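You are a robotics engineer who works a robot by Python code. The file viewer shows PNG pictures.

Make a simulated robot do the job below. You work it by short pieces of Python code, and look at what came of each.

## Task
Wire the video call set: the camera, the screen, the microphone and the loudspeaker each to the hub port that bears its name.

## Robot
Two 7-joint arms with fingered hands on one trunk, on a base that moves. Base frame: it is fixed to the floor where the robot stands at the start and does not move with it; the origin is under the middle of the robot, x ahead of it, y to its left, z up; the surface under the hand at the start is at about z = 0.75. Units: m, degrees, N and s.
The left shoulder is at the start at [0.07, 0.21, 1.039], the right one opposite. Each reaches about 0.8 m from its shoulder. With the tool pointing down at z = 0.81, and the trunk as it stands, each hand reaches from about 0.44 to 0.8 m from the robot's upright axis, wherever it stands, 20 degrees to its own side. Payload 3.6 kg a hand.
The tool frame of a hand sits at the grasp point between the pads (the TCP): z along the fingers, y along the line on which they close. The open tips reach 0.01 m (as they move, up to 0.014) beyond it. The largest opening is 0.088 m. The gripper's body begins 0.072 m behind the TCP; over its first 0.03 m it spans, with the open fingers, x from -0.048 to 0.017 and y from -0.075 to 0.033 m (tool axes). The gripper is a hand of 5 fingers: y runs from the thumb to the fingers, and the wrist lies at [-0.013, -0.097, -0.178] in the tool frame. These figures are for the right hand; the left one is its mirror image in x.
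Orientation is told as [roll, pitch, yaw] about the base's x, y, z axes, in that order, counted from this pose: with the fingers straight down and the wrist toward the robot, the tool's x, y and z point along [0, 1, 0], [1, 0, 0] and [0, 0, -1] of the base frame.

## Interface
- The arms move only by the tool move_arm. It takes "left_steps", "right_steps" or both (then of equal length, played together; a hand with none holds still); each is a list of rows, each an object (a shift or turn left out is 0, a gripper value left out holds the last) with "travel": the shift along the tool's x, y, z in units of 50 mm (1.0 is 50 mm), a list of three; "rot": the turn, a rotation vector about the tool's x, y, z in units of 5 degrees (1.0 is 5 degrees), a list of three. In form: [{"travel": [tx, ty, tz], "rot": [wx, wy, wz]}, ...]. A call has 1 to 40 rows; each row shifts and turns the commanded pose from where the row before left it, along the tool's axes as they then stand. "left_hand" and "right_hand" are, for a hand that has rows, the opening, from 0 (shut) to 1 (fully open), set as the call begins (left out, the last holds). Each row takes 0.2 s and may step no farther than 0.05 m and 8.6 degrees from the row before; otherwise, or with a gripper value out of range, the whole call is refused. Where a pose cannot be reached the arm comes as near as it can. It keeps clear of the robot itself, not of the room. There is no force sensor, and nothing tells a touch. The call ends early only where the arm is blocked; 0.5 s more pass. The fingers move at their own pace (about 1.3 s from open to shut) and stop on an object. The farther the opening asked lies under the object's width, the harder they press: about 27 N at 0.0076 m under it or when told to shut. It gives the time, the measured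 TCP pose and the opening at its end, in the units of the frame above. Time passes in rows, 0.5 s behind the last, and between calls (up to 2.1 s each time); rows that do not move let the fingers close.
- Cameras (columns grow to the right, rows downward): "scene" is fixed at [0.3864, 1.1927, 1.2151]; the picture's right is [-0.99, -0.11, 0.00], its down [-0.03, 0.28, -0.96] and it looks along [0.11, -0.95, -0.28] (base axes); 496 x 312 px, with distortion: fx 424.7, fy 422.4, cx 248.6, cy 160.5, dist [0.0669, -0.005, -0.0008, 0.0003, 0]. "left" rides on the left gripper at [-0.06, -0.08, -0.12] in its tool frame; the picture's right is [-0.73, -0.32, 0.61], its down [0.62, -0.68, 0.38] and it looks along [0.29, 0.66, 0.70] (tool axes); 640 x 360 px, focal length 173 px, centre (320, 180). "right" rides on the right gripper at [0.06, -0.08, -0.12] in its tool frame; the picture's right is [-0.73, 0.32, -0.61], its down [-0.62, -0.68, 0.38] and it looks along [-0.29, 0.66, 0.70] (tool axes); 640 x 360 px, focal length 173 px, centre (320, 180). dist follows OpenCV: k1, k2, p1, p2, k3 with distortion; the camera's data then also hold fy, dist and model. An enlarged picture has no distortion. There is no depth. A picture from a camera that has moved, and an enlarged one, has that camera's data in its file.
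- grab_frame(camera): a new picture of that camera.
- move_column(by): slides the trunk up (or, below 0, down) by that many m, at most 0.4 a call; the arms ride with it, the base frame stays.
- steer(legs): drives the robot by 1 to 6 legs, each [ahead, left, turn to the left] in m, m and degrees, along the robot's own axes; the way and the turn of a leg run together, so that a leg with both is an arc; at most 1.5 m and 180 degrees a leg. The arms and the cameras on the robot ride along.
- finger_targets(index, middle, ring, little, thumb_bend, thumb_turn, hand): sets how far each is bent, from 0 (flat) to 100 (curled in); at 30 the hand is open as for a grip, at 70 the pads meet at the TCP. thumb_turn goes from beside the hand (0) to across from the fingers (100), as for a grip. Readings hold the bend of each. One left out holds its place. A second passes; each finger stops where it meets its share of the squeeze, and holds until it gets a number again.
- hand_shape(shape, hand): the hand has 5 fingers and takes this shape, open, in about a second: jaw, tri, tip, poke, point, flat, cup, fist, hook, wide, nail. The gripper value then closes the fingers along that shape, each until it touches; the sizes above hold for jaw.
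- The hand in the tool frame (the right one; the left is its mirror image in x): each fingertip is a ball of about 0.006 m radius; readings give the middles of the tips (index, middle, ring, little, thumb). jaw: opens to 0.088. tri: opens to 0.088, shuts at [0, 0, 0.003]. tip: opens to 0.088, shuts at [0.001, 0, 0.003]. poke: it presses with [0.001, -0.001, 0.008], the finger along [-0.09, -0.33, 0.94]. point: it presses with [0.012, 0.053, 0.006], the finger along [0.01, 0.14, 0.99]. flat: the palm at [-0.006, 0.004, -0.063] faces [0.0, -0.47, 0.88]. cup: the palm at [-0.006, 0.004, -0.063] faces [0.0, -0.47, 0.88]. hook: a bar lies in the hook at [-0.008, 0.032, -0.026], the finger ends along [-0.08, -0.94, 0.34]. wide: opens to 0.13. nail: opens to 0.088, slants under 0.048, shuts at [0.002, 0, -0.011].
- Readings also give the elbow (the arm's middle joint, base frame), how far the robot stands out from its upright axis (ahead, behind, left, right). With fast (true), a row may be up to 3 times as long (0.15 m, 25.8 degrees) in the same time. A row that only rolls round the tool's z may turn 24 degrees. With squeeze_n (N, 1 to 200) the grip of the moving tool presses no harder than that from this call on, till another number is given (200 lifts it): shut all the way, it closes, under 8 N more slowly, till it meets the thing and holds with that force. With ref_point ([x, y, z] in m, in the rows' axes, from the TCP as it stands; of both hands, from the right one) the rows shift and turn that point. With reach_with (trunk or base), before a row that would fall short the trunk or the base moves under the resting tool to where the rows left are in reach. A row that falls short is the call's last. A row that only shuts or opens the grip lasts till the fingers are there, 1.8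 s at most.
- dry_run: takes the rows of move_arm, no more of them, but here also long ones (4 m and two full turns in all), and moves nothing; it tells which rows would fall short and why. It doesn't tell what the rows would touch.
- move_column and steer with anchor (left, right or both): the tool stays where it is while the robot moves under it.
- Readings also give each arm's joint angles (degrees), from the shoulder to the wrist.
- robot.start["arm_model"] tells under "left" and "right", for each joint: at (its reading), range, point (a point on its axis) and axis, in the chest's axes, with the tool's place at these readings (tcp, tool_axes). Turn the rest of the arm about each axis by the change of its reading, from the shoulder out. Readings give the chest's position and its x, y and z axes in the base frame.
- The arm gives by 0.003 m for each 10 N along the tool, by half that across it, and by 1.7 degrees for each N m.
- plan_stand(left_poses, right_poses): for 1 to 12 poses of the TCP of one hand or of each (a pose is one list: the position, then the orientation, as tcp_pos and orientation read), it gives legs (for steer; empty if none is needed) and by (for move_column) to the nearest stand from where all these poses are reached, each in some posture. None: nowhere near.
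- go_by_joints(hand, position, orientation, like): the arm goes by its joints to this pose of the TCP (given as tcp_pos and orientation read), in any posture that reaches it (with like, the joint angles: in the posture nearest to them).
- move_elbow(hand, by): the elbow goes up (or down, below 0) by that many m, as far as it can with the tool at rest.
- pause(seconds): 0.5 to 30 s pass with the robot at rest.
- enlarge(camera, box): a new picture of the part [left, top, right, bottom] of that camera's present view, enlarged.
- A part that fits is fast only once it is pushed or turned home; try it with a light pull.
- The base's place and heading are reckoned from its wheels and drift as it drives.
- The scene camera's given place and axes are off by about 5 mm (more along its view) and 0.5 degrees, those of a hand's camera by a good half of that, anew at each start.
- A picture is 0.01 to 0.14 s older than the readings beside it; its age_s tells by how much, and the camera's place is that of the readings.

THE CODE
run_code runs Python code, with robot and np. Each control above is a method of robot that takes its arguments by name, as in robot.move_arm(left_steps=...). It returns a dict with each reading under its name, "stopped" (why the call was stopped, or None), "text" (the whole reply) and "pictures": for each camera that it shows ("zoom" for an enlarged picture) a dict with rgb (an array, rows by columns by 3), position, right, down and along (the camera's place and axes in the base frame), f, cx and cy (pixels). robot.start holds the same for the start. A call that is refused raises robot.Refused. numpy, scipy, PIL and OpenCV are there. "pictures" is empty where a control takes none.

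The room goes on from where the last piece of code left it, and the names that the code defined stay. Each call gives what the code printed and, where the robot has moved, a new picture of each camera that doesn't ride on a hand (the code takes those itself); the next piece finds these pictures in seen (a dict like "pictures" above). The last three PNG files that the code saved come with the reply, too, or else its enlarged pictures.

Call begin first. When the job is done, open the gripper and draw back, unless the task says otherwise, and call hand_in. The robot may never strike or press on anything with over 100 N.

Request:
begin()

```text
The code runs in /workdir/runs/start0.
time_s: 0.0
left_tcp_pos: [0.552, 0.1402, 1.0202]
left_orientation: [0.1, 0.1, 0.0]
left_gripper_width: 0.0878
left_shape: jaw
left_bend: [30.0, 30.0, 30.0, 30.0, 30.0, 97.0]
left_fingertips: [[-0.0049, 0.0492, 0.0023], [0.0099, 0.0496, 0.004], [0.0224, 0.0503, 0.0], [0.0357, 0.0483, -0.0155], [0.0003, -0.0501, 0.0014]]
left_joint angles: [115.7, 42.0, -93.8, 103.2, 79.0, -80.9, 62.4]
left_elbow: [0.2932, 0.3941, 1.1439]
right_tcp_pos: [0.4654, -0.1926, 1.0013]
right_orientation: [0.0, 0.1, 0.0]
right_gripper_width: 0.0877
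right_shape: jaw
right_bend: [30.0, 30.0, 30.0, 30.0, 30.0, 97.0]
right_fingertips: [[0.0049, 0.049, 0.0024], [-0.0087, 0.0498, 0.0033], [-0.0233, 0.051, 0.0003], [-0.0357, 0.0476, -0.0163], [-0.0005, -0.0505, 0.0011]]
right_joint angles: [123.7, 58.6, -99.5, 125.1, 81.4, -80.9, 67.4]
right_elbow: [0.2255, -0.4567, 1.1372]
trunk travel left (down, up): [-0.575, 0.365]
robot x, y, heading: [0.0008, 0.0038, 0.1]
stands out: [0.615, 0.267, 0.459, 0.522]
chest position: [0.0009, 0.0003, 1.0392]
chest axes: [[1.0, 0.0, -0.0027], [0.0, 1.0, 0.0003], [0.0027, -0.0003, 1.0]]
at 0 s; pictures: scene
```

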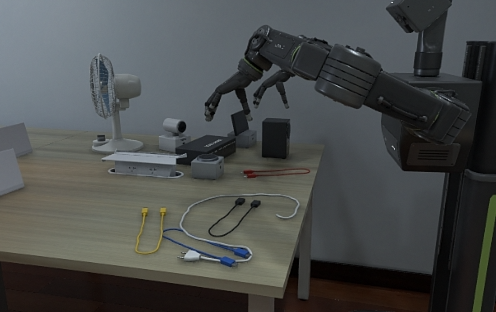

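```python
from PIL import Image
import cv2, json
def save(p,name,scale=1):
    im=Image.fromarray(np.asarray(p['rgb']).astype(np.uint8))
    if scale!=1: im=im.resize((im.width*scale,im.height*scale),Image.LANCZOS)
    im.save(name)
print(robot.start.keys())
print(robot.start['arm_model'])
L=robot.grab_frame(camera='left');R=robot.grab_frame(camera='right')
print(L['text'])
print({k:v for k,v in L['pictures']['left'].items() if k!='rgb'})
save(L['pictures']['left'],'l.png',2);save(R['pictures']['right'],'r.png',2)
Z=robot.enlarge(camera='scene',box=[90,90,330,280])
print({k:(v if k!='rgb' else v.shape) for k,v in Z['pictures']['zoom'].items()})
save(Z['pictures']['zoom'],'z.png')
```

```text
dict_keys(['stopped', 'text', 'time_s', 'left_tcp_pos', 'left_orientation', 'left_gripper_width', 'left_shape', 'left_bend', 'left_fingertips', 'left_joint angles', 'left_elbow', 'right_tcp_pos', 'right_orientation', 'right_gripper_width', 'right_shape', 'right_bend', 'right_fingertips', 'right_joint angles', 'right_elbow', 'trunk travel left (down, up)', 'robot x, y, heading', 'stands out', 'chest position', 'chest axes', 'pictures', 'arm_model'])
{'left': {'at': [115.72, 41.96, -93.79, 103.23, 79.03, -80.93, 62.43], 'range': [[-66.0, 170.0], [-23.0, 147.0], [-147.0, 147.0], [2.0, 144.0], [-164.0, 164.0], [-81.0, 81.0], [-172.0, 172.0]], 'point': [[0.0672, 0.1426, 0.0003], [0.0672, 0.2106, 0.0003], [0.1288, 0.2721, 0.0301], [0.2908, 0.3941, 0.1065], [0.3567, 0.3265, 0.1314], [0.4477, 0.1532, 0.1613], [0.481, 0.1532, 0.1176]], 'axis': [[0.0, -1.0, 0.0003], [-0.4364, 0.0002, 0.8998], [-0.6691, -0.6686, -0.3243], [0.3956, 0.049, -0.9171], [-0.4593, 0.8753, -0.1514], [-0.7055, -0.463, -0.5365], [-0.6053, 0.0001, 0.796]], 'slides': [False, False, False, False, False, False, False], 'tcp':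 [0.5453, 0.1406, -0.016], 'tool_axes': [[-0.0001, 1.0, -0.0002], [1.0, 0.0001, 0.0044], [0.0044, -0.0002, -1.0]]}, 'right': {'at': [123.69, 58.59, -99.49, 125.12, 81.36, -80.94, 67.38], 'range': [[-66.0, 170.0], [-23.0, 147.0], [-147.0, 147.0], [2.0, 144.0], [-164.0, 164.0], [-81.0, 81.0], [-172.0, 172.0]], 'point': [[0.0672, -0.1421, 0.0004], [0.0672, -0.21, 0.0004], [0.107, -0.2886, 0.0271], [0.223, -0.4569, 0.0991], [0.2836, -0.3836, 0.1213], [0.3624, -0.2031, 0.142], [0.3957, -0.2031, 0.0982]], 'axis': [[0.0, -1.0, 0.0003], [0.557, -0.0002, -0.8305], [0.4328, -0.8534, 0.2905], [-0.4324, 0.0862, 0.8975], [0.398, 0.9115, 0.1042], [0.7349, -0.3847, 0.5584], [0.6049, -0.0003, -0.7963]], 'slides': [False, False, False, False, False, False, False], 'tcp': [0.46, -0.1906, -0.0355], 'tool_axes': [[0.0002, 1.0, -0.0002], [1.0, -0.0002, 0.0039], [0.0039, -0.0002, -1.0]]}}
taken
{'position': array([0.4713, 0.0802, 1.1412]), 'right': array([-0.3229, -0.726 , -0.6071]), 'down': array([-0.683 ,  0.6228, -0.3816]), 'along': array([ 0.6551,  0.2915, -0.697 ]), 'f': 173.1, 'cx': 320.0, 'cy': 180.0, 'age_s': 0.054}
{'position': array([0.3864, 1.1927, 1.2151]), 'right': array([-0.9937, -0.1117,  0.    ]), 'down': array([-0.0313,  0.2785, -0.9599]), 'along': array([ 0.1072, -0.9539, -0.2802]), 'f': 695.4, 'cx': 310.1, 'cy': 115.6, 'age_s': 0.024, 'rgb': (312, 496, 3)}
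at 0 s; pictures: l.png, r.png, z.png
```

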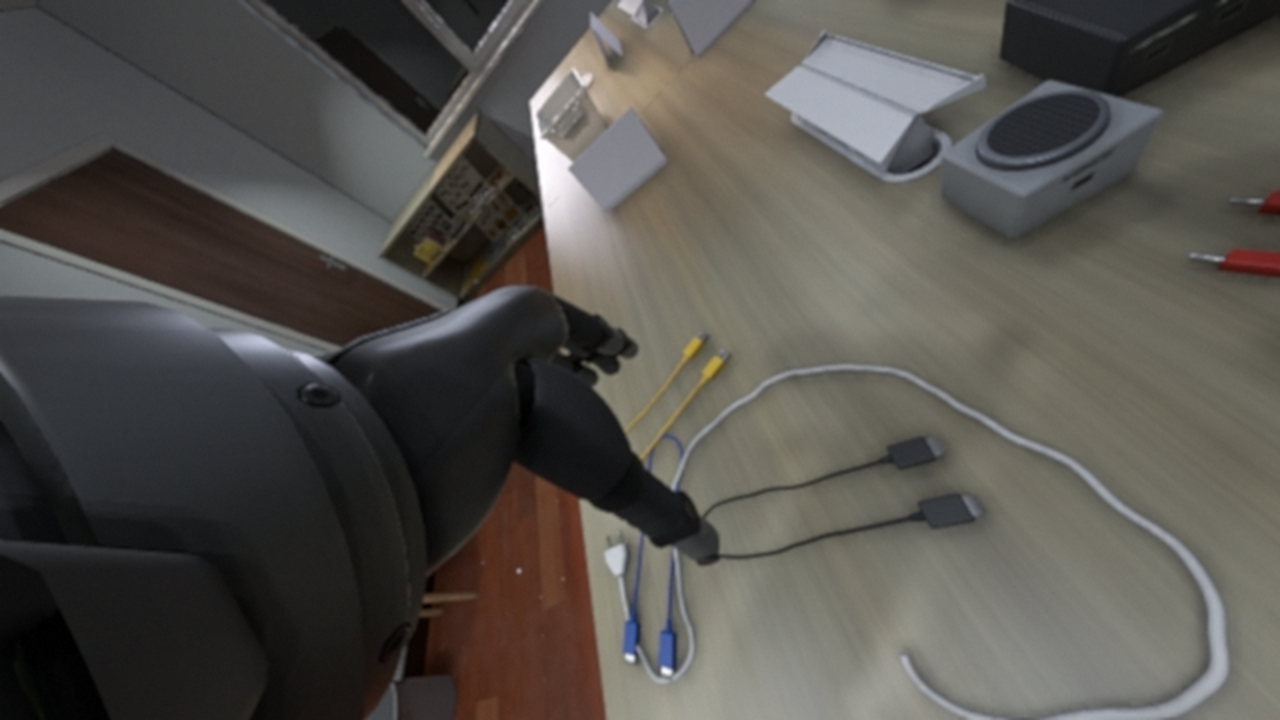

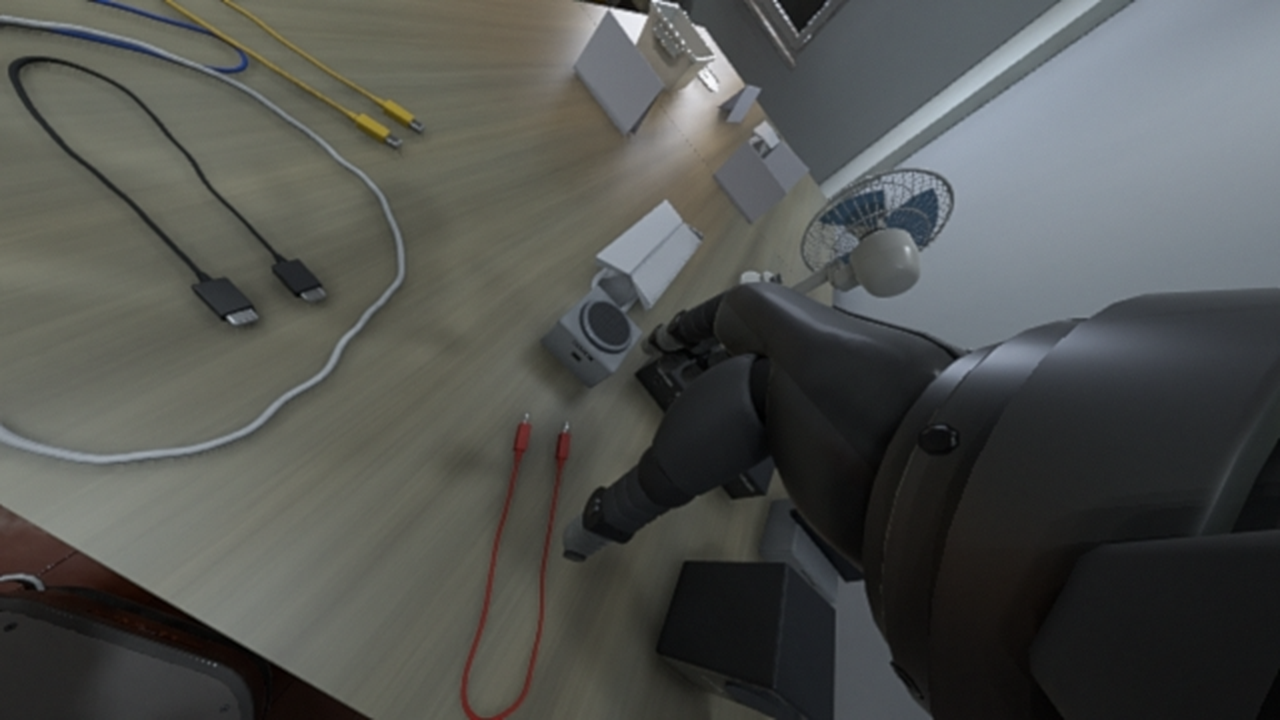

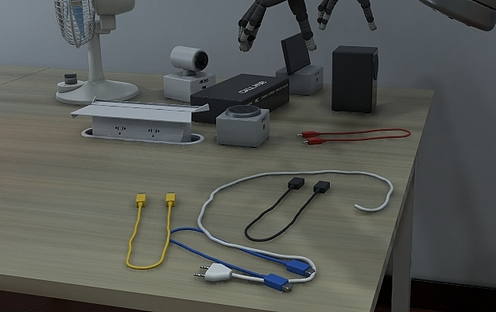

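```python
def zoom(cam,box):
    return robot.enlarge(camera=cam,box=[int(b) for b in box])['pictures']['zoom']
def mosaic(ps,name,cols=2,scale=1):
    ims=[Image.fromarray(np.asarray(p['rgb'] if isinstance(p,dict) else p).astype(np.uint8)) for p in ps]
    w=max(i.width for i in ims);h=max(i.height for i in ims)
    rows=(len(ims)+cols-1)//cols
    M=Image.new('RGB',(w*cols,h*rows))
    for k,i in enumerate(ims): M.paste(i,((k%cols)*w,(k//cols)*h))
    if scale!=1: M=M.resize((int(M.width*scale),int(M.height*scale)),Image.LANCZOS)
    M.save(name)
boxes=[[150,110,233,162],[210,105,293,157],[170,135,253,187],[235,150,318,202]]
zs=[zoom('scene',b) for b in boxes]
mosaic(zs,'a.png',2,1.5)
boxes2=[[120,195,203,247],[200,180,283,232],[170,225,253,277],[120,225,203,277]]
zs2=[zoom('scene',b) for b in boxes2]
mosaic(zs2,'b.png',2,1.5)
```

```text
at 0 s; pictures: a.png, b.png
```

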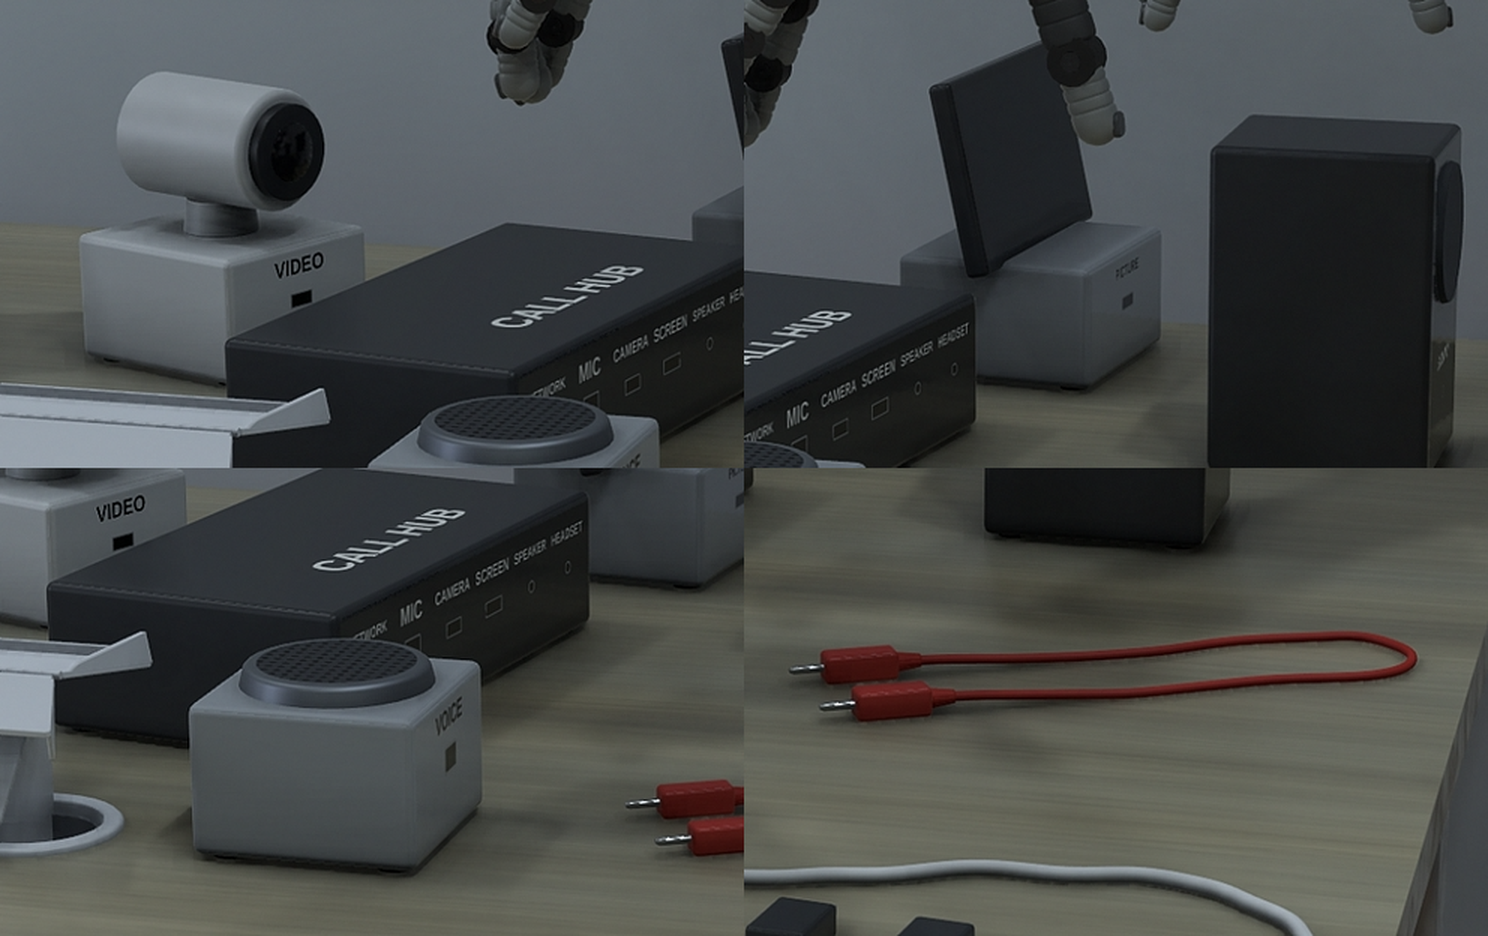

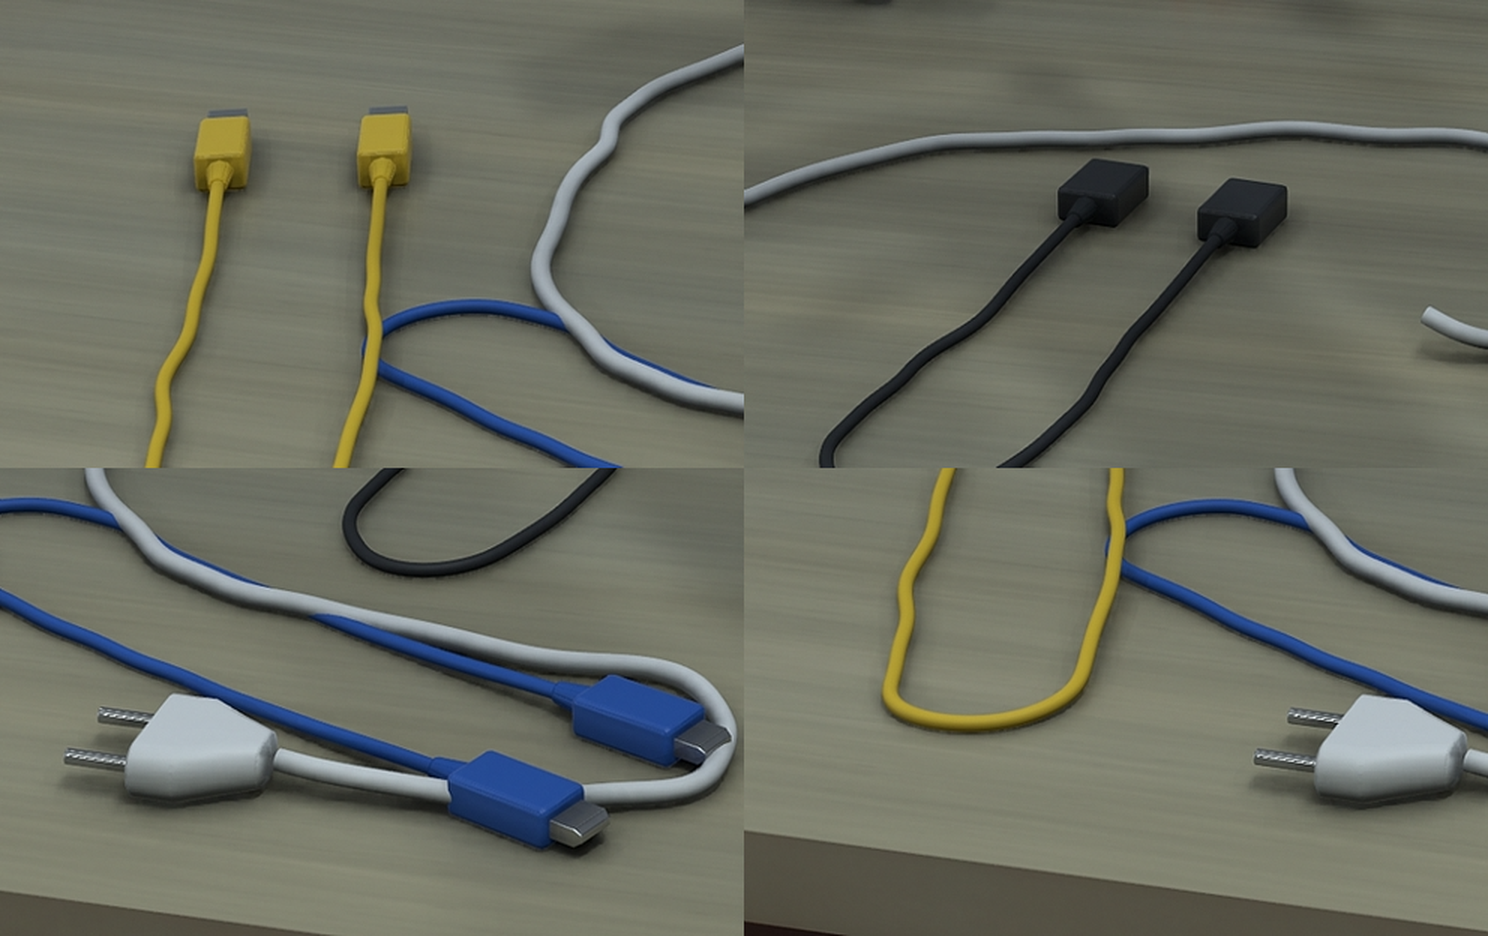

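```python
from scipy.spatial.transform import Rotation as Rot
np.set_printoptions(precision=4,suppress=True,linewidth=150)
R0=np.array([[0,1,0],[1,0,0],[0,0,-1.]]).T
def o2R(o): return Rot.from_euler('xyz',o,degrees=True).as_matrix()@R0
def R2o(R): return Rot.from_matrix(R@R0.T).as_euler('xyz',degrees=True)
def ray(p,u,v):
    x=(u-p['cx'])/p['f']; y=(v-p['cy'])/p.get('fy',p['f'])
    if 'dist' in p and p['dist'] is not None:
        K=np.array([[p['f'],0,p['cx']],[0,p.get('fy',p['f']),p['cy']],[0,0,1.]])
        x,y=cv2.undistortPoints(np.array([[[u,v]]],float),K,np.array(p['dist'],float))[0,0]
    d=np.array(p['right'])*x+np.array(p['down'])*y+np.array(p['along'])
    return np.array(p['position'],float),d/np.linalg.norm(d)
def onz(p,u,v,z):
    o,d=ray(p,u,v); return o+d*(z-o[2])/d[2]
def proj(p,X):
    X=np.atleast_2d(np.array(X,float))-np.array(p['position'])
    x=X@np.array(p['right']);y=X@np.array(p['down']);z=X@np.array(p['along'])
    x=x/z;y=y/z
    if 'dist' in p and p['dist'] is not None:
        k1,k2,p1,p2,k3=p['dist'];r2=x*x+y*y;c=1+k1*r2+k2*r2*r2+k3*r2**3
        x,y=x*c+2*p1*x*y+p2*(r2+2*x*x),y*c+p1*(r2+2*y*y)+2*p2*x*y
    uv=np.stack([x*p['f']+p['cx'],y*p.get('fy',p['f'])+p['cy']],1)
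    uv[z<=0]=-1e4
    return uv
def tri(obs):
    A=np.zeros((3,3));b=np.zeros(3);rs=[]
    for p,u,v in obs:
        o,d=ray(p,u,v);M=np.eye(3)-np.outer(d,d);A+=M;b+=M@o;rs.append((o,M))
    X=np.linalg.solve(A,b)
    return X,[round(float(np.linalg.norm(M@(X-o))),4) for o,M in rs]
def planeview(p,origin,ex,ey,w,h,res):
    # image with columns along ex, rows along ey; origin = centre
    nu=int(round(w/res));nv=int(round(h/res))
    uu,vv=np.meshgrid((np.arange(nu)-nu/2)*res,(np.arange(nv)-nv/2)*res)
    P=np.array(origin)[None,:]+uu.reshape(-1,1)*np.array(ex)+vv.reshape(-1,1)*np.array(ey)
    uv=proj(p,P).astype(np.float32).reshape(nv,nu,2)
    return cv2.remap(np.asarray(p['rgb']).astype(np.uint8),uv[...,0],uv[...,1],cv2.INTER_CUBIC)
def topview(p,cx,cy,z,w,h,res,grid=0.05):
    im=planeview(p,[cx,cy,z],[0,-1,0],[-1,0,0],w,h,res).copy()
    nv,nu=im.shape[:2]
    if grid:
        for y in np.arange(np.ceil((cy-w/2)/grid)*grid,cy+w/2,grid):
            u=int(round(nu/2-(y-cy)/res)); cv2.line(im,(u,0),(u,8),(255,255,0),1); cv2.putText(im,'%.2f'%y,(u-14,20),0,0.35,(255,255,0))
            for x in np.arange(np.ceil((cx-h/2)/grid)*grid,cx+h/2,grid):
                v=int(round(nv/2-(x-cx)/res)); cv2.drawMarker(im,(u,v),(0,255,255),cv2.MARKER_CROSS,5)
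        for x in np.arange(np.ceil((cx-h/2)/grid)*grid,cx+h/2,grid):
            v=int(round(nv/2-(x-cx)/res)); cv2.putText(im,'%.2f'%x,(2,v+4),0,0.35,(255,255,0))
    return im
S=robot.grab_frame(camera='scene')['pictures']['scene']
print({k:v for k,v in S.items() if k!='rgb'})
pl=L['pictures']['left'];pr=R['pictures']['right']
mosaic([topview(q,0.65,0.05,0.75,1.2,0.8,0.0016) for q in (S,pl,pr)],'a.png',2)
```

```text
{'position': array([0.3864, 1.1927, 1.2151]), 'right': array([-0.9937, -0.1117,  0.    ]), 'down': array([-0.0313,  0.2785, -0.9599]), 'along': array([ 0.1072, -0.9539, -0.2802]), 'f': 424.7, 'cx': 248.6, 'cy': 160.5, 'fy': 422.4, 'dist': array([ 0.0669, -0.005 , -0.0008,  0.0003,  0.    ]), 'model': 'radial', 'age_s': 0.024}
at 0 s; pictures: a.png
```

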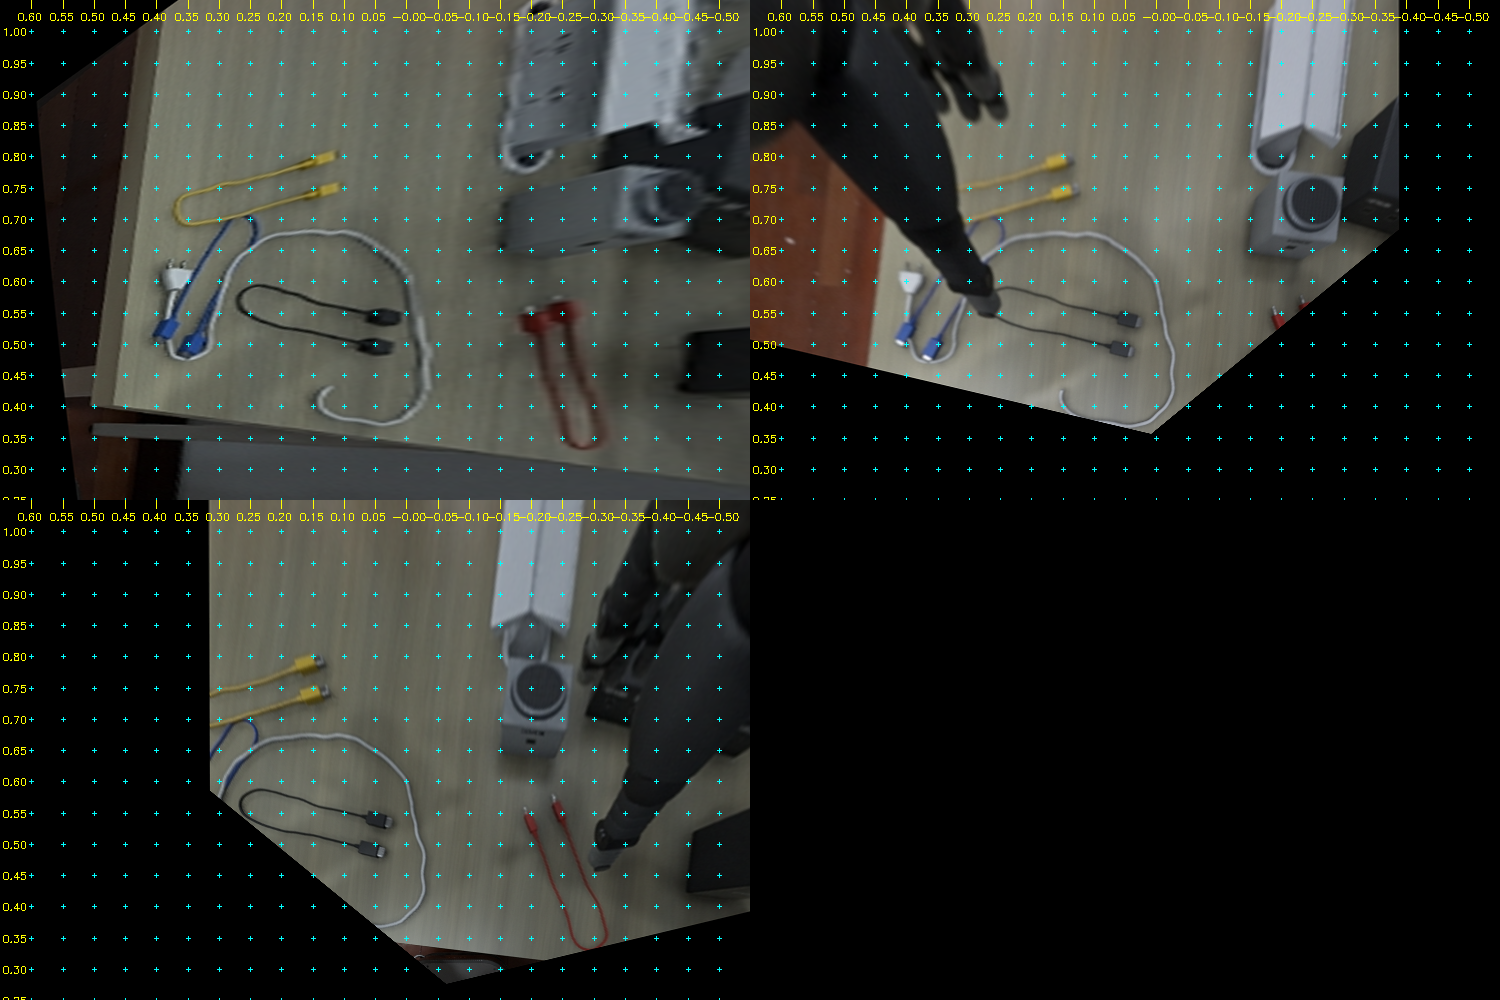

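```python
ST=dict(robot.start)
def upd(r):
    for k,v in r.items():
        if k not in('pictures','text'): ST[k]=v
    return r
def pose(h): return np.array(ST[h+'_tcp_pos'],float),o2R(ST[h+'_orientation'])
CMD={h:pose(h) for h in('left','right')}
def mkrows(p0,Ra,p1,Rb,step=0.03,ang=6.0,n=None):
    rv=Rot.from_matrix(Ra.T@Rb).as_rotvec(degrees=True)
    if n is None: n=max(1,int(np.ceil(np.linalg.norm(p1-p0)/step-1e-9)),int(np.ceil(np.linalg.norm(rv)/ang-1e-9)))
    rows=[];Rc=Ra.copy();d=(p1-p0)/n;dR=Rot.from_rotvec(rv/n,degrees=True).as_matrix()
    for i in range(n):
        rows.append({'travel':[float(x) for x in Rc.T@d/0.05],'rot':[float(x) for x in rv/n/5]})
        Rc=Rc@dR
    return rows
def dry(h,p,Rb,start=None):
    p0,Ra=start or pose(h)
    rows=mkrows(p0,Ra,np.array(p,float),Rb,0.045,8)
    return robot.dry_run(**{h+'_steps':rows})['text']
print(dry('right',[0.42,-0.35,1.03],o2R([0,0,-50])))
print(dry('right',[0.45,-0.35,1.03],o2R([0,-20,-50])))
```

```text
right hand would fall short: row 6, 7 (row 6: joint 3, 6 at its end (1 is at the shoulder); short by 0.025 m and 7.0 degrees; another posture of the arm reaches the last pose; with reach_with the robot looks for a place from which the rows are in reach)
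right fingertips at the last pose, as now bent (base frame): [[0.454, -0.383, 1.028], [0.444, -0.392, 1.027], [0.434, -0.401, 1.03], [0.422, -0.408, 1.046], [0.387, -0.31, 1.029]]
right hand would fall short: row 5, 6, 7 (row 5: joint 3, 6 at its end (1 is at the shoulder); short by 0.003 m and 1.0 degrees; another posture of the arm reaches the last pose; with reach_with the robot looks for a place from which the rows are in reach)
right fingertips at the last pose, as now bent (base frame): [[0.483, -0.381, 1.045], [0.473, -0.391, 1.044], [0.461, -0.399, 1.047], [0.447, -0.402, 1.062], [0.419, -0.313, 1.012]]
at 0 s; pictures: scene
```

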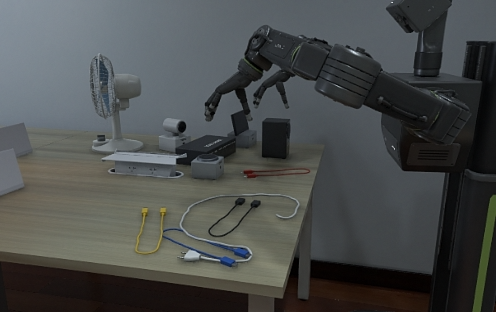

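```python
from scipy.optimize import least_squares
AM=robot.start['arm_model']
def fk(h,q,full=False):
    m=AM[h];T=np.eye(4);pts=[]
    for i in range(7):
        a=np.array(m['axis'][i]);a=a/np.linalg.norm(a);p=np.array(m['point'][i])
        pts.append(T[:3,:3]@p+T[:3,3])
        Ri=Rot.from_rotvec(a*np.radians(q[i]-m['at'][i])).as_matrix()
        Ti=np.eye(4);Ti[:3,:3]=Ri;Ti[:3,3]=p-Ri@p
        T=T@Ti
    p=T[:3,:3]@np.array(m['tcp'])+T[:3,3];Rr=T[:3,:3]@np.array(m['tool_axes']).T
    return (p,Rr,pts) if full else (p,Rr)
def chest(base=None,zc=None):
    if base is None: base=ST['robot x, y, heading']
    if zc is None: zc=ST['chest position'][2]
    return np.array([base[0],base[1],zc]),Rot.from_euler('z',base[2],degrees=True).as_matrix()
rng=np.random.default_rng(0)
def ik(h,p,Rt,base=None,zc=None,q0=None,n=6,wm=0.002):
    c,Rc=chest(base,zc);pt=Rc.T@(np.array(p)-c);Rt=Rc.T@Rt
    lo,hi=np.array(AM[h]['range']).T;mid=(lo+hi)/2;half=(hi-lo)/2
    def f(q):
        pp,Rr=fk(h,q)
        return np.r_[(pp-pt)*10,Rot.from_matrix(Rt.T@Rr).as_rotvec()*2,wm*5*((q-mid)/half)**3]
    out=[]
    starts=([np.array(q0,float)] if q0 is not None else [])+[mid+half*rng.uniform(-.7,.7,7) for _ in range(n)]
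    for s in starts:
        r=least_squares(f,np.clip(s,lo+.01,hi-.01),bounds=(lo,hi),x_scale=30,max_nfev=80)
        pp,Rr,pts=fk(h,r.x,True)
        e=np.linalg.norm(pp-pt);ea=np.degrees(Rot.from_matrix(Rt.T@Rr).magnitude())
        marg=np.min(np.minimum(r.x-lo,hi-r.x))
        out.append(dict(q=r.x,e=e,ea=ea,marg=marg,elbow=Rc@pts[3]+c,wrist=Rc@pts[5]+c))
    out.sort(key=lambda o:(o['e']>0.002 or o['ea']>1,-o['marg']))
    return out
def show(out,k=3):
    for o in out[:k]: print(np.round(o['q']),'e %.3f %.1f marg %.0f'%(o['e'],o['ea'],o['marg']),'elb',np.round(o['elbow'],2))
import time
t=time.time()
show(ik('right',[0.42,-0.35,1.03],o2R([0,0,-50]),q0=ST['right_joint angles']),7)
print(time.time()-t)
for o in ([0,0,-30],[0,-20,-30],[0,-30,-40]):
    print(o,dry('right',[0.48,-0.33,1.03],o2R(o))[:200])
```

```text
[  1. 138.  10. 123.  98. -71.  92.] e 0.000 0.0 marg 9 elb [ 0.09 -0.41  1.27]
[  1. 138.  10. 123.  98. -71.  92.] e 0.000 0.0 marg 9 elb [ 0.09 -0.41  1.27]
[ 169.  -23.  147.  123. -158.  -26.    9.] e 0.000 0.0 marg 0 elb [ 0.15 -0.1   1.32]
[ 169.  -23.  147.  123. -158.  -26.    9.] e 0.000 0.0 marg 0 elb [ 0.15 -0.1   1.32]
[ 164.   59. -147.  119.   88.  -81.   90.] e 0.045 8.6 marg 0 elb [ 0.14 -0.46  1.2 ]
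[  19.   -3.   42.  144. -164.   81.  172.] e 0.102 50.0 marg 0 elb [ 0.19 -0.21  0.76]
[ 121.  -23.   89.  107. -101.  -81.  -39.] e 0.060 16.8 marg 0 elb [ 0.32 -0.11  1.19]
0.5986053943634033
[0, 0, -30] every row is in reach
right fingertips at the last pose, as now bent (base frame): [[0.524, -0.348, 1.028], [0.518, -0.361, 1.027], [0.511, -0.373, 1.03], [0.502, -0.383, 1.046], [0.436, -0.303, 1.029
[0, -20, -30] every row is in reach
right fingertips at the last pose, as now bent (base frame): [[0.522, -0.347, 1.045], [0.516, -0.36, 1.044], [0.508, -0.372, 1.047], [0.495, -0.379, 1.062], [0.438, -0.305, 1.012
[0, -30, -40] right hand would fall short: row 6, 7 (row 6: joint 3, 6 at its end (1 is at the shoulder); short by 0.008 m and 3.0 degrees; another posture of the arm reaches the last pose; with reach_with the robo
at 0 s; pictures: scene
```

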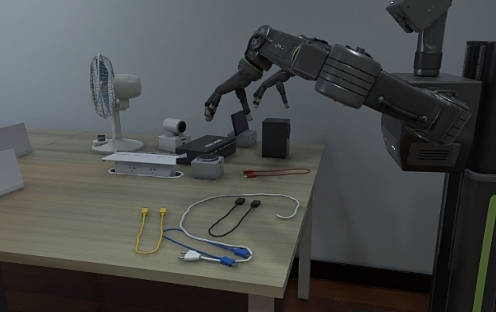

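```python
def go(h,p=None,Rb=None,grip=None,step=0.03,ang=6.0,n=None,verbose=True,**kw):
    p0,Ra=pose(h)
    p=p0 if p is None else np.array(p,float)
    Rb=Ra if Rb is None else (o2R(Rb) if np.ndim(Rb)==1 else Rb)
    rows=mkrows(p0,Ra,p,Rb,step,ang,n)
    while rows:
        a={h+'_steps':rows[:40]};rows=rows[40:]
        if grip is not None: a[h+'_hand']=float(grip)
        r=upd(robot.move_arm(**a,**kw))
        if r['stopped']: break
    p1,R1=pose(h)
    if verbose or r['stopped']: print(h,'at',p1,np.round(R2o(R1),1),'err',np.round((p1-p)*1000,1),'%.1f'%np.degrees(Rot.from_matrix(Rb.T@R1).magnitude()),'w',ST[h+'_gripper_width'],'q',ST[h+'_joint angles'],'stop',r['stopped'])
    return r
def grab(c):
    r=robot.grab_frame(camera=c); return r['pictures'][c]
r=go('right',[0.48,-0.33,1.03],[0,-10,-32])
print(r['text'])
p1=grab('right');save(p1,'r.png',2)
```

```text
right at [ 0.4802 -0.3298  1.0313] [  0.2  -9.8 -32.1] err [0.2 0.2 1.3] 0.3 w 0.0877 q [159.6, 61.5, -140.5, 123.3, 74.3, -80.9, 84.3] stop None
time_s: 2.4
left_tcp_pos: [0.552, 0.1402, 1.0203]
left_orientation: [0.1, 0.1, 0.0]
left_gripper_width: 0.0878
left_shape: jaw
left_bend: [30.0, 30.0, 30.0, 30.0, 30.0, 97.0]
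left_fingertips: [[-0.0049, 0.0492, 0.0023], [0.0099, 0.0496, 0.004], [0.0224, 0.0503, 0.0], [0.0357, 0.0483, -0.0155], [0.0003, -0.0501, 0.0014]]
left_joint angles: [115.7, 41.9, -93.8, 103.1, 79.1, -80.9, 62.3]
left_elbow: [0.2932, 0.3941, 1.1439]
right_tcp_pos: [0.4802, -0.3298, 1.0313]
right_orientation: [0.2, -9.8, -32.1]
right_gripper_width: 0.0877
right_shape: jaw
right_bend: [30.0, 30.0, 30.0, 30.0, 30.0, 97.0]
right_fingertips: [[0.0049, 0.049, 0.0024], [-0.0087, 0.0498, 0.0033], [-0.0233, 0.051, 0.0003], [-0.0357, 0.0476, -0.0163], [-0.0005, -0.0505, 0.0011]]
right_joint angles: [159.6, 61.5, -140.5, 123.3, 74.3, -80.9, 84.3]
right_elbow: [0.1479, -0.4703, 1.1836]
right joints allow a turn about the tool's z of: [10.0, -120.0]
trunk travel left (down, up): [-0.575, 0.365]
robot x, y, heading: [0.0008, 0.0038, 0.1]
stands out: [0.615, 0.267, 0.459, 0.548]
chest position: [0.0007, 0.0001, 1.0394]
chest axes: [[1.0, 0.0, -0.0025], [0.0, 1.0, 0.0005], [0.0025, -0.0005, 1.0]]
at 2 s; pictures: scene, r.png
```

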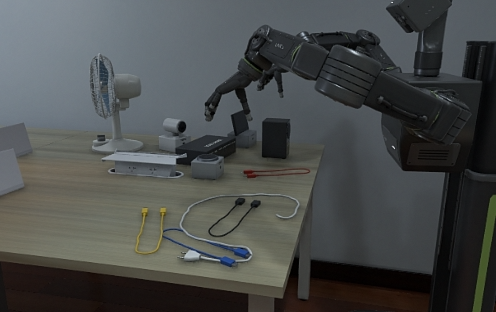

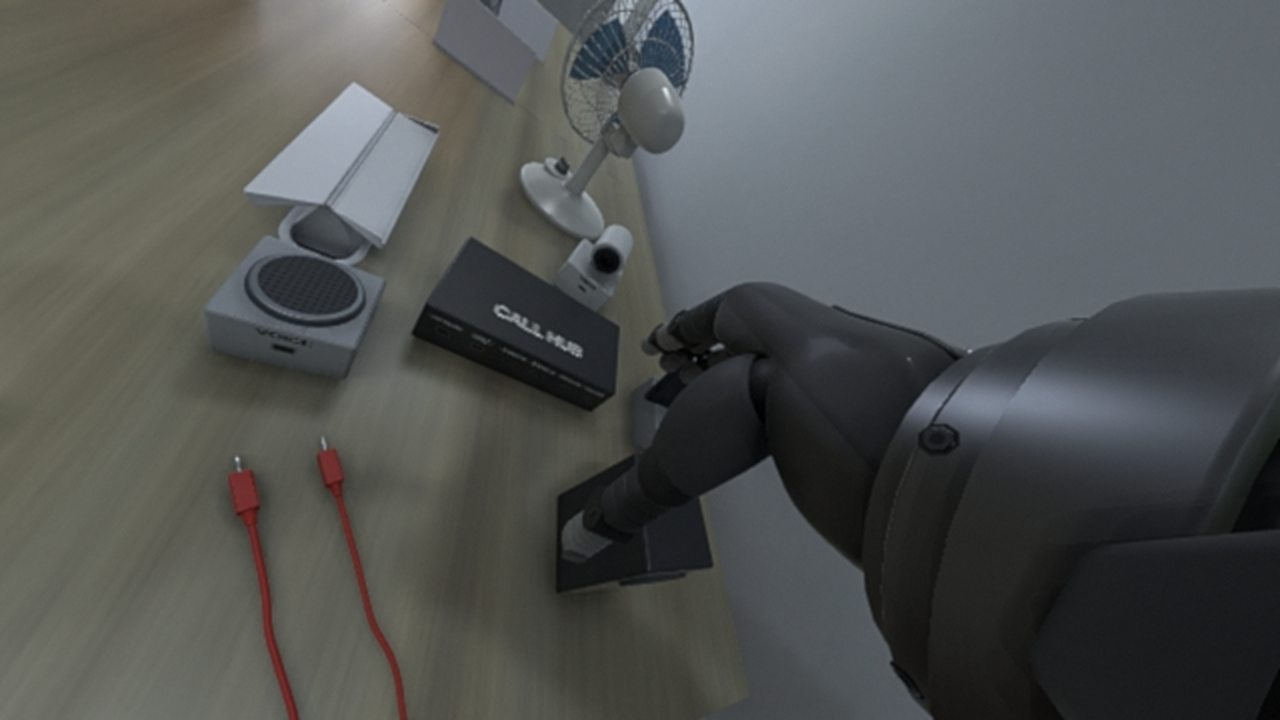

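```python
pz=zoom('right',[180,80,400,320]);print(pz['rgb'].shape,pz['f'])
mosaic([topview(p1,0.65,-0.5,z,0.9,0.9,0.0012) for z in (0.75,0.805)],'a.png',2)
save(pz,'b.png',2)
```

```text
(360, 640, 3) 259.6
at 2 s; pictures: a.png, b.png
```

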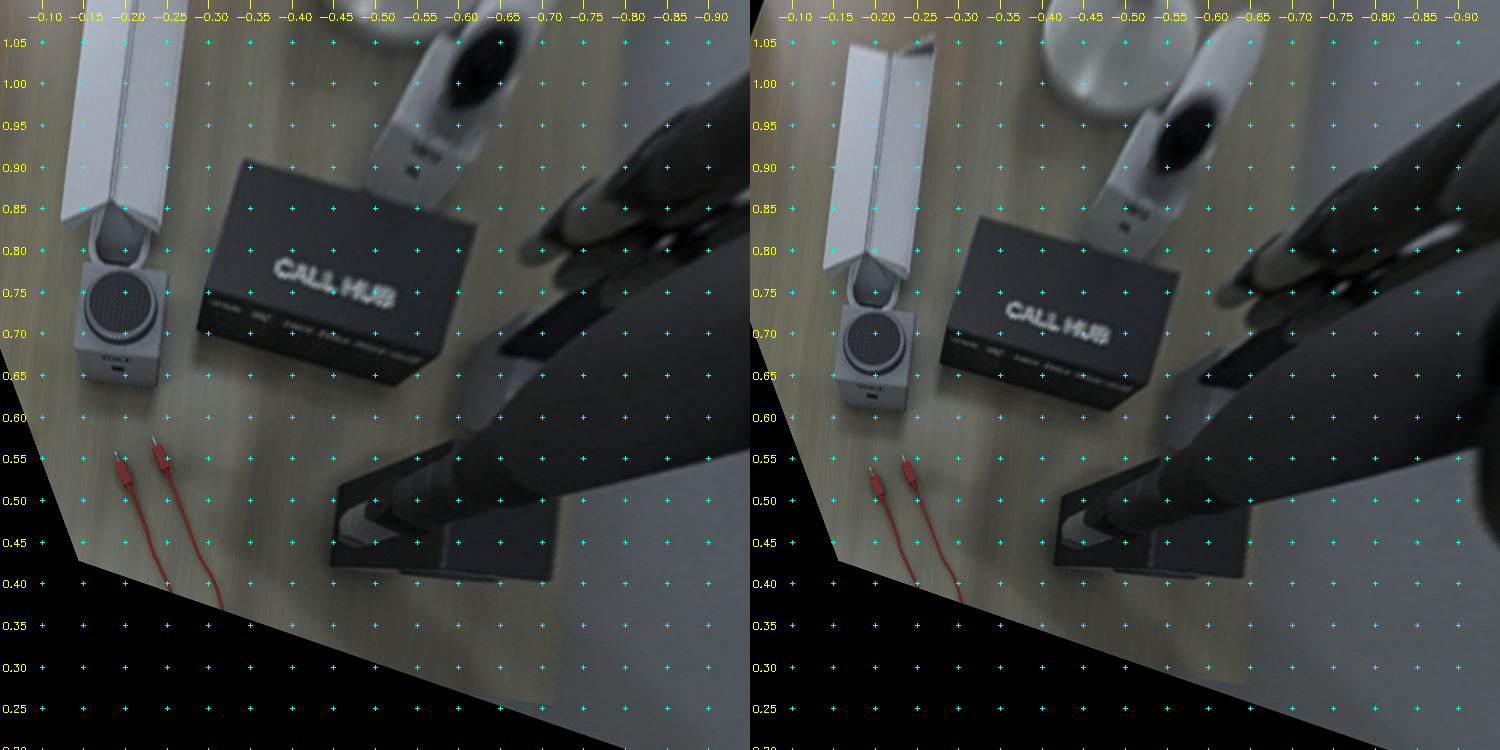

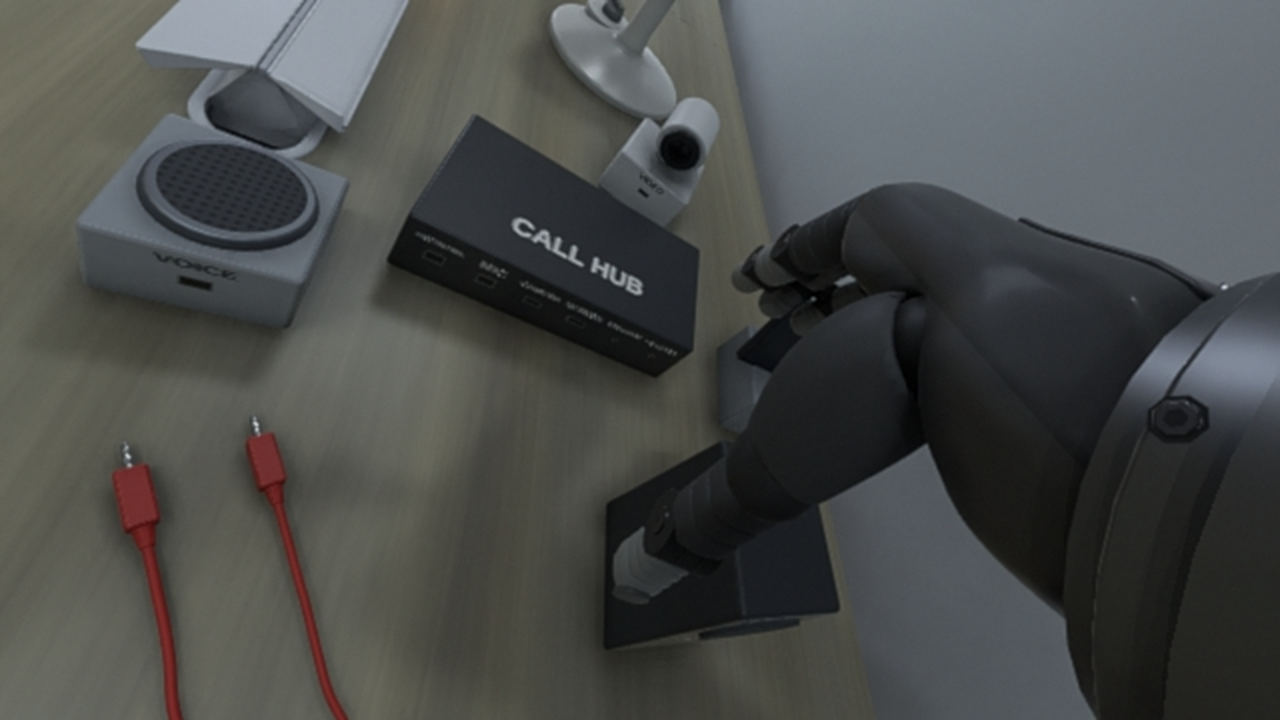

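```python
z=zoom('scene',[290,220,440,312]);save(z,'a.png',2);zw=z
pl=grab('left')
zs=[zoom('left',b) for b in ([420,205,527,265],[315,150,422,210],[280,290,387,350],[490,55,597,115])]
mosaic(zs,'b.png',2)
print([q['f'] for q in zs])
```

```text
[1035.3, 1035.3, 1035.3, 1035.3]
at 2 s; pictures: a.png, b.png
```

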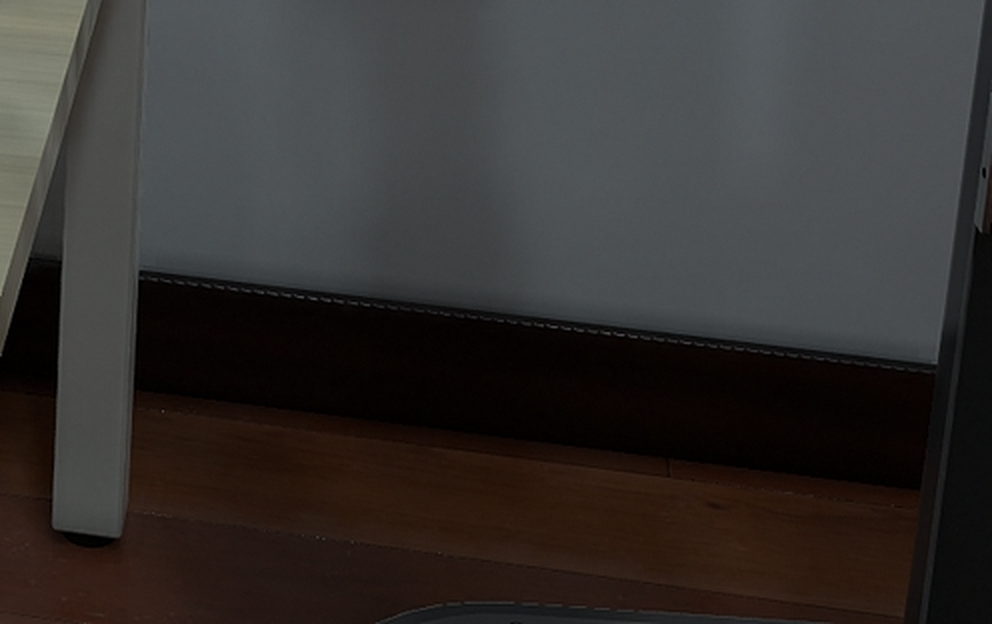

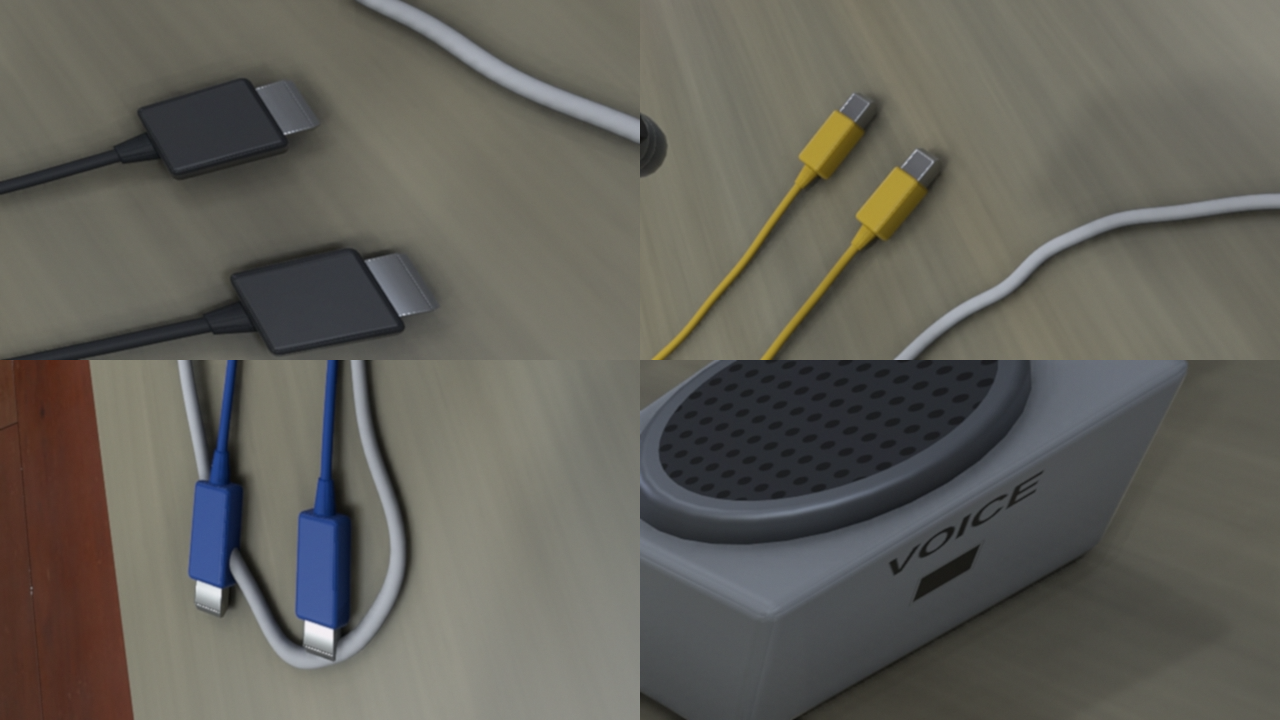

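```python
print('wall',onz(zw,75,196.5,0),onz(zw,457,245,0),'leg',onz(zw,45,272,0))
pr=grab('right')
def tv(p,c,z,s=0.09,res=0.0002): return topview(p,c[0],c[1],z,s,s,res,0.01)
mosaic([tv(zs[0],(0.515,0.05),0.762),tv(zs[1],(0.765,0.15),0.762),tv(zs[2],(0.50,0.38),0.762),tv(zoom('right',[100,210,207,270]),(0.54,-0.22),0.762)],'a.png',2,1.3)
```

```text
wall [ 0.2756 -0.7994  0.    ] [-0.2799 -0.7298  0.    ] leg [ 0.3243 -0.5947  0.    ]
at 2 s; pictures: a.png
```

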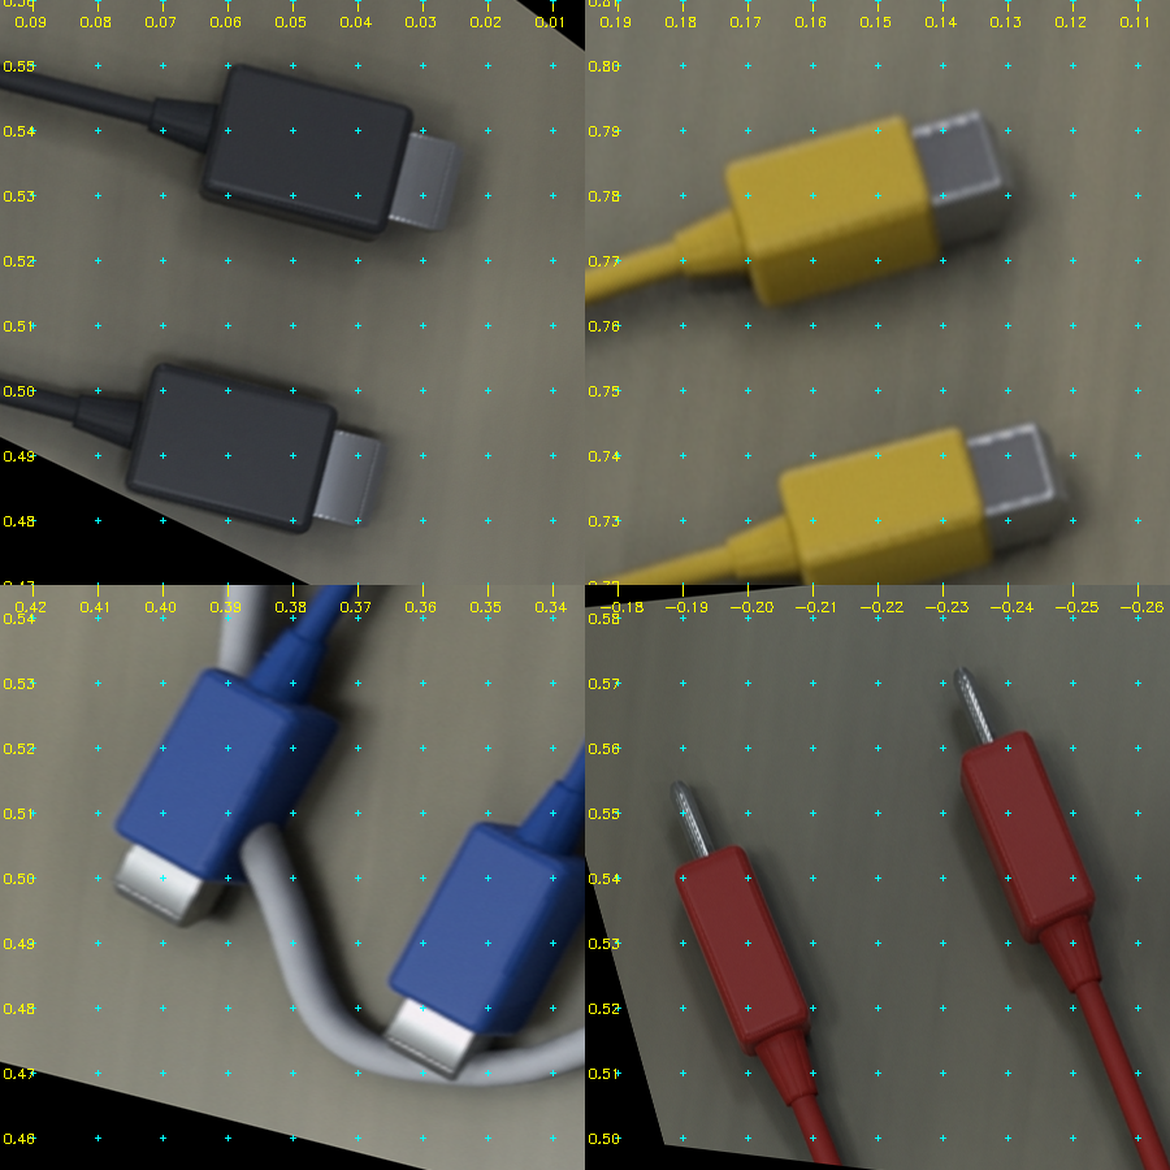

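```python
def grip(h,g,n=1,**kw):
    return upd(robot.move_arm(**{h+'_steps':[{'travel':[0,0,0],'rot':[0,0,0]}]*n,h+'_hand':float(g)},**kw))
def tips(h): print(h,ST[h+'_shape'],'w',ST[h+'_gripper_width'],'bend',ST[h+'_bend'],'tips',ST[h+'_fingertips'])
ims=[];ims2=[]
for sh in ('jaw','tri','tip','nail'):
    upd(robot.hand_shape(shape=sh,hand='left'));tips('left')
    grip('left',0.2);tips('left')
    ims.append(zoom('scene',[170,20,330,130]));ims2.append(grab('left'))
mosaic(ims,'a.png',2,1.5);mosaic(ims2,'b.png',2)
```

```text
left jaw w 0.0878 bend [30.0, 30.0, 30.0, 30.0, 30.0, 97.0] tips [[-0.0049, 0.0492, 0.0023], [0.0099, 0.0496, 0.004], [0.0224, 0.0503, 0.0], [0.0357, 0.0483, -0.0155], [0.0003, -0.0501, 0.0014]]
left jaw w 0.0178 bend [62.0, 62.0, 62.0, 62.0, 61.0, 100.0] tips [[-0.0048, 0.0154, 0.0043], [0.0091, 0.0152, 0.0037], [0.0226, 0.0149, -0.0004], [0.036, 0.0171, -0.0104], [0.0004, -0.016, 0.0018]]
left tri w 0.0818 bend [31.0, 30.0, 93.0, 94.0, 33.0, 98.0] tips [[-0.0079, 0.0492, 0.003], [0.0071, 0.0484, 0.0039], [0.0209, -0.0068, -0.0421], [0.0297, -0.0064, -0.0495], [0.0001, -0.0493, 0.0022]]
left tri w 0.0171 bend [62.0, 62.0, 95.0, 96.0, 62.0, 100.0] tips [[-0.0068, 0.0147, 0.0031], [0.007, 0.0148, 0.0027], [0.0213, -0.0061, -0.0469], [0.0307, -0.0069, -0.0519], [-0.0003, -0.0156, 0.0022]]
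left tip w 0.085 bend [31.0, 92.0, 95.0, 96.0, 31.0, 97.0] tips [[-0.0005, 0.048, 0.0026], [0.0069, -0.0023, -0.0381], [0.0213, -0.0061, -0.0469], [0.0307, -0.0069, -0.0519], [-0.0004, -0.0497, 0.0009]]
left tip w 0.0157 bend [62.0, 93.0, 95.0, 96.0, 63.0, 100.0] tips [[-0.0014, 0.0148, 0.0025], [0.0066, -0.0032, -0.0406], [0.0213, -0.0061, -0.0469], [0.0307, -0.0069, -0.0519], [0.0003, -0.0154, 0.0022]]
left nail w 0.0822 bend [31.0, 93.0, 95.0, 96.0, 33.0, 98.0] tips [[-0.0005, 0.049, 0.0021], [0.0066, -0.0032, -0.0406], [0.0213, -0.0061, -0.0469], [0.0307, -0.0069, -0.0519], [-0.0001, -0.0489, 0.002]]
left nail w 0.0178 bend [72.0, 93.0, 95.0, 96.0, 50.0, 100.0] tips [[-0.0026, 0.015, -0.0114], [0.0066, -0.0027, -0.0385], [0.0204, -0.0064, -0.0458], [0.0304, -0.0069, -0.0521], [-0.0025, -0.0146, -0.0103]]
at 15 s; pictures: scene, a.png, b.png
```

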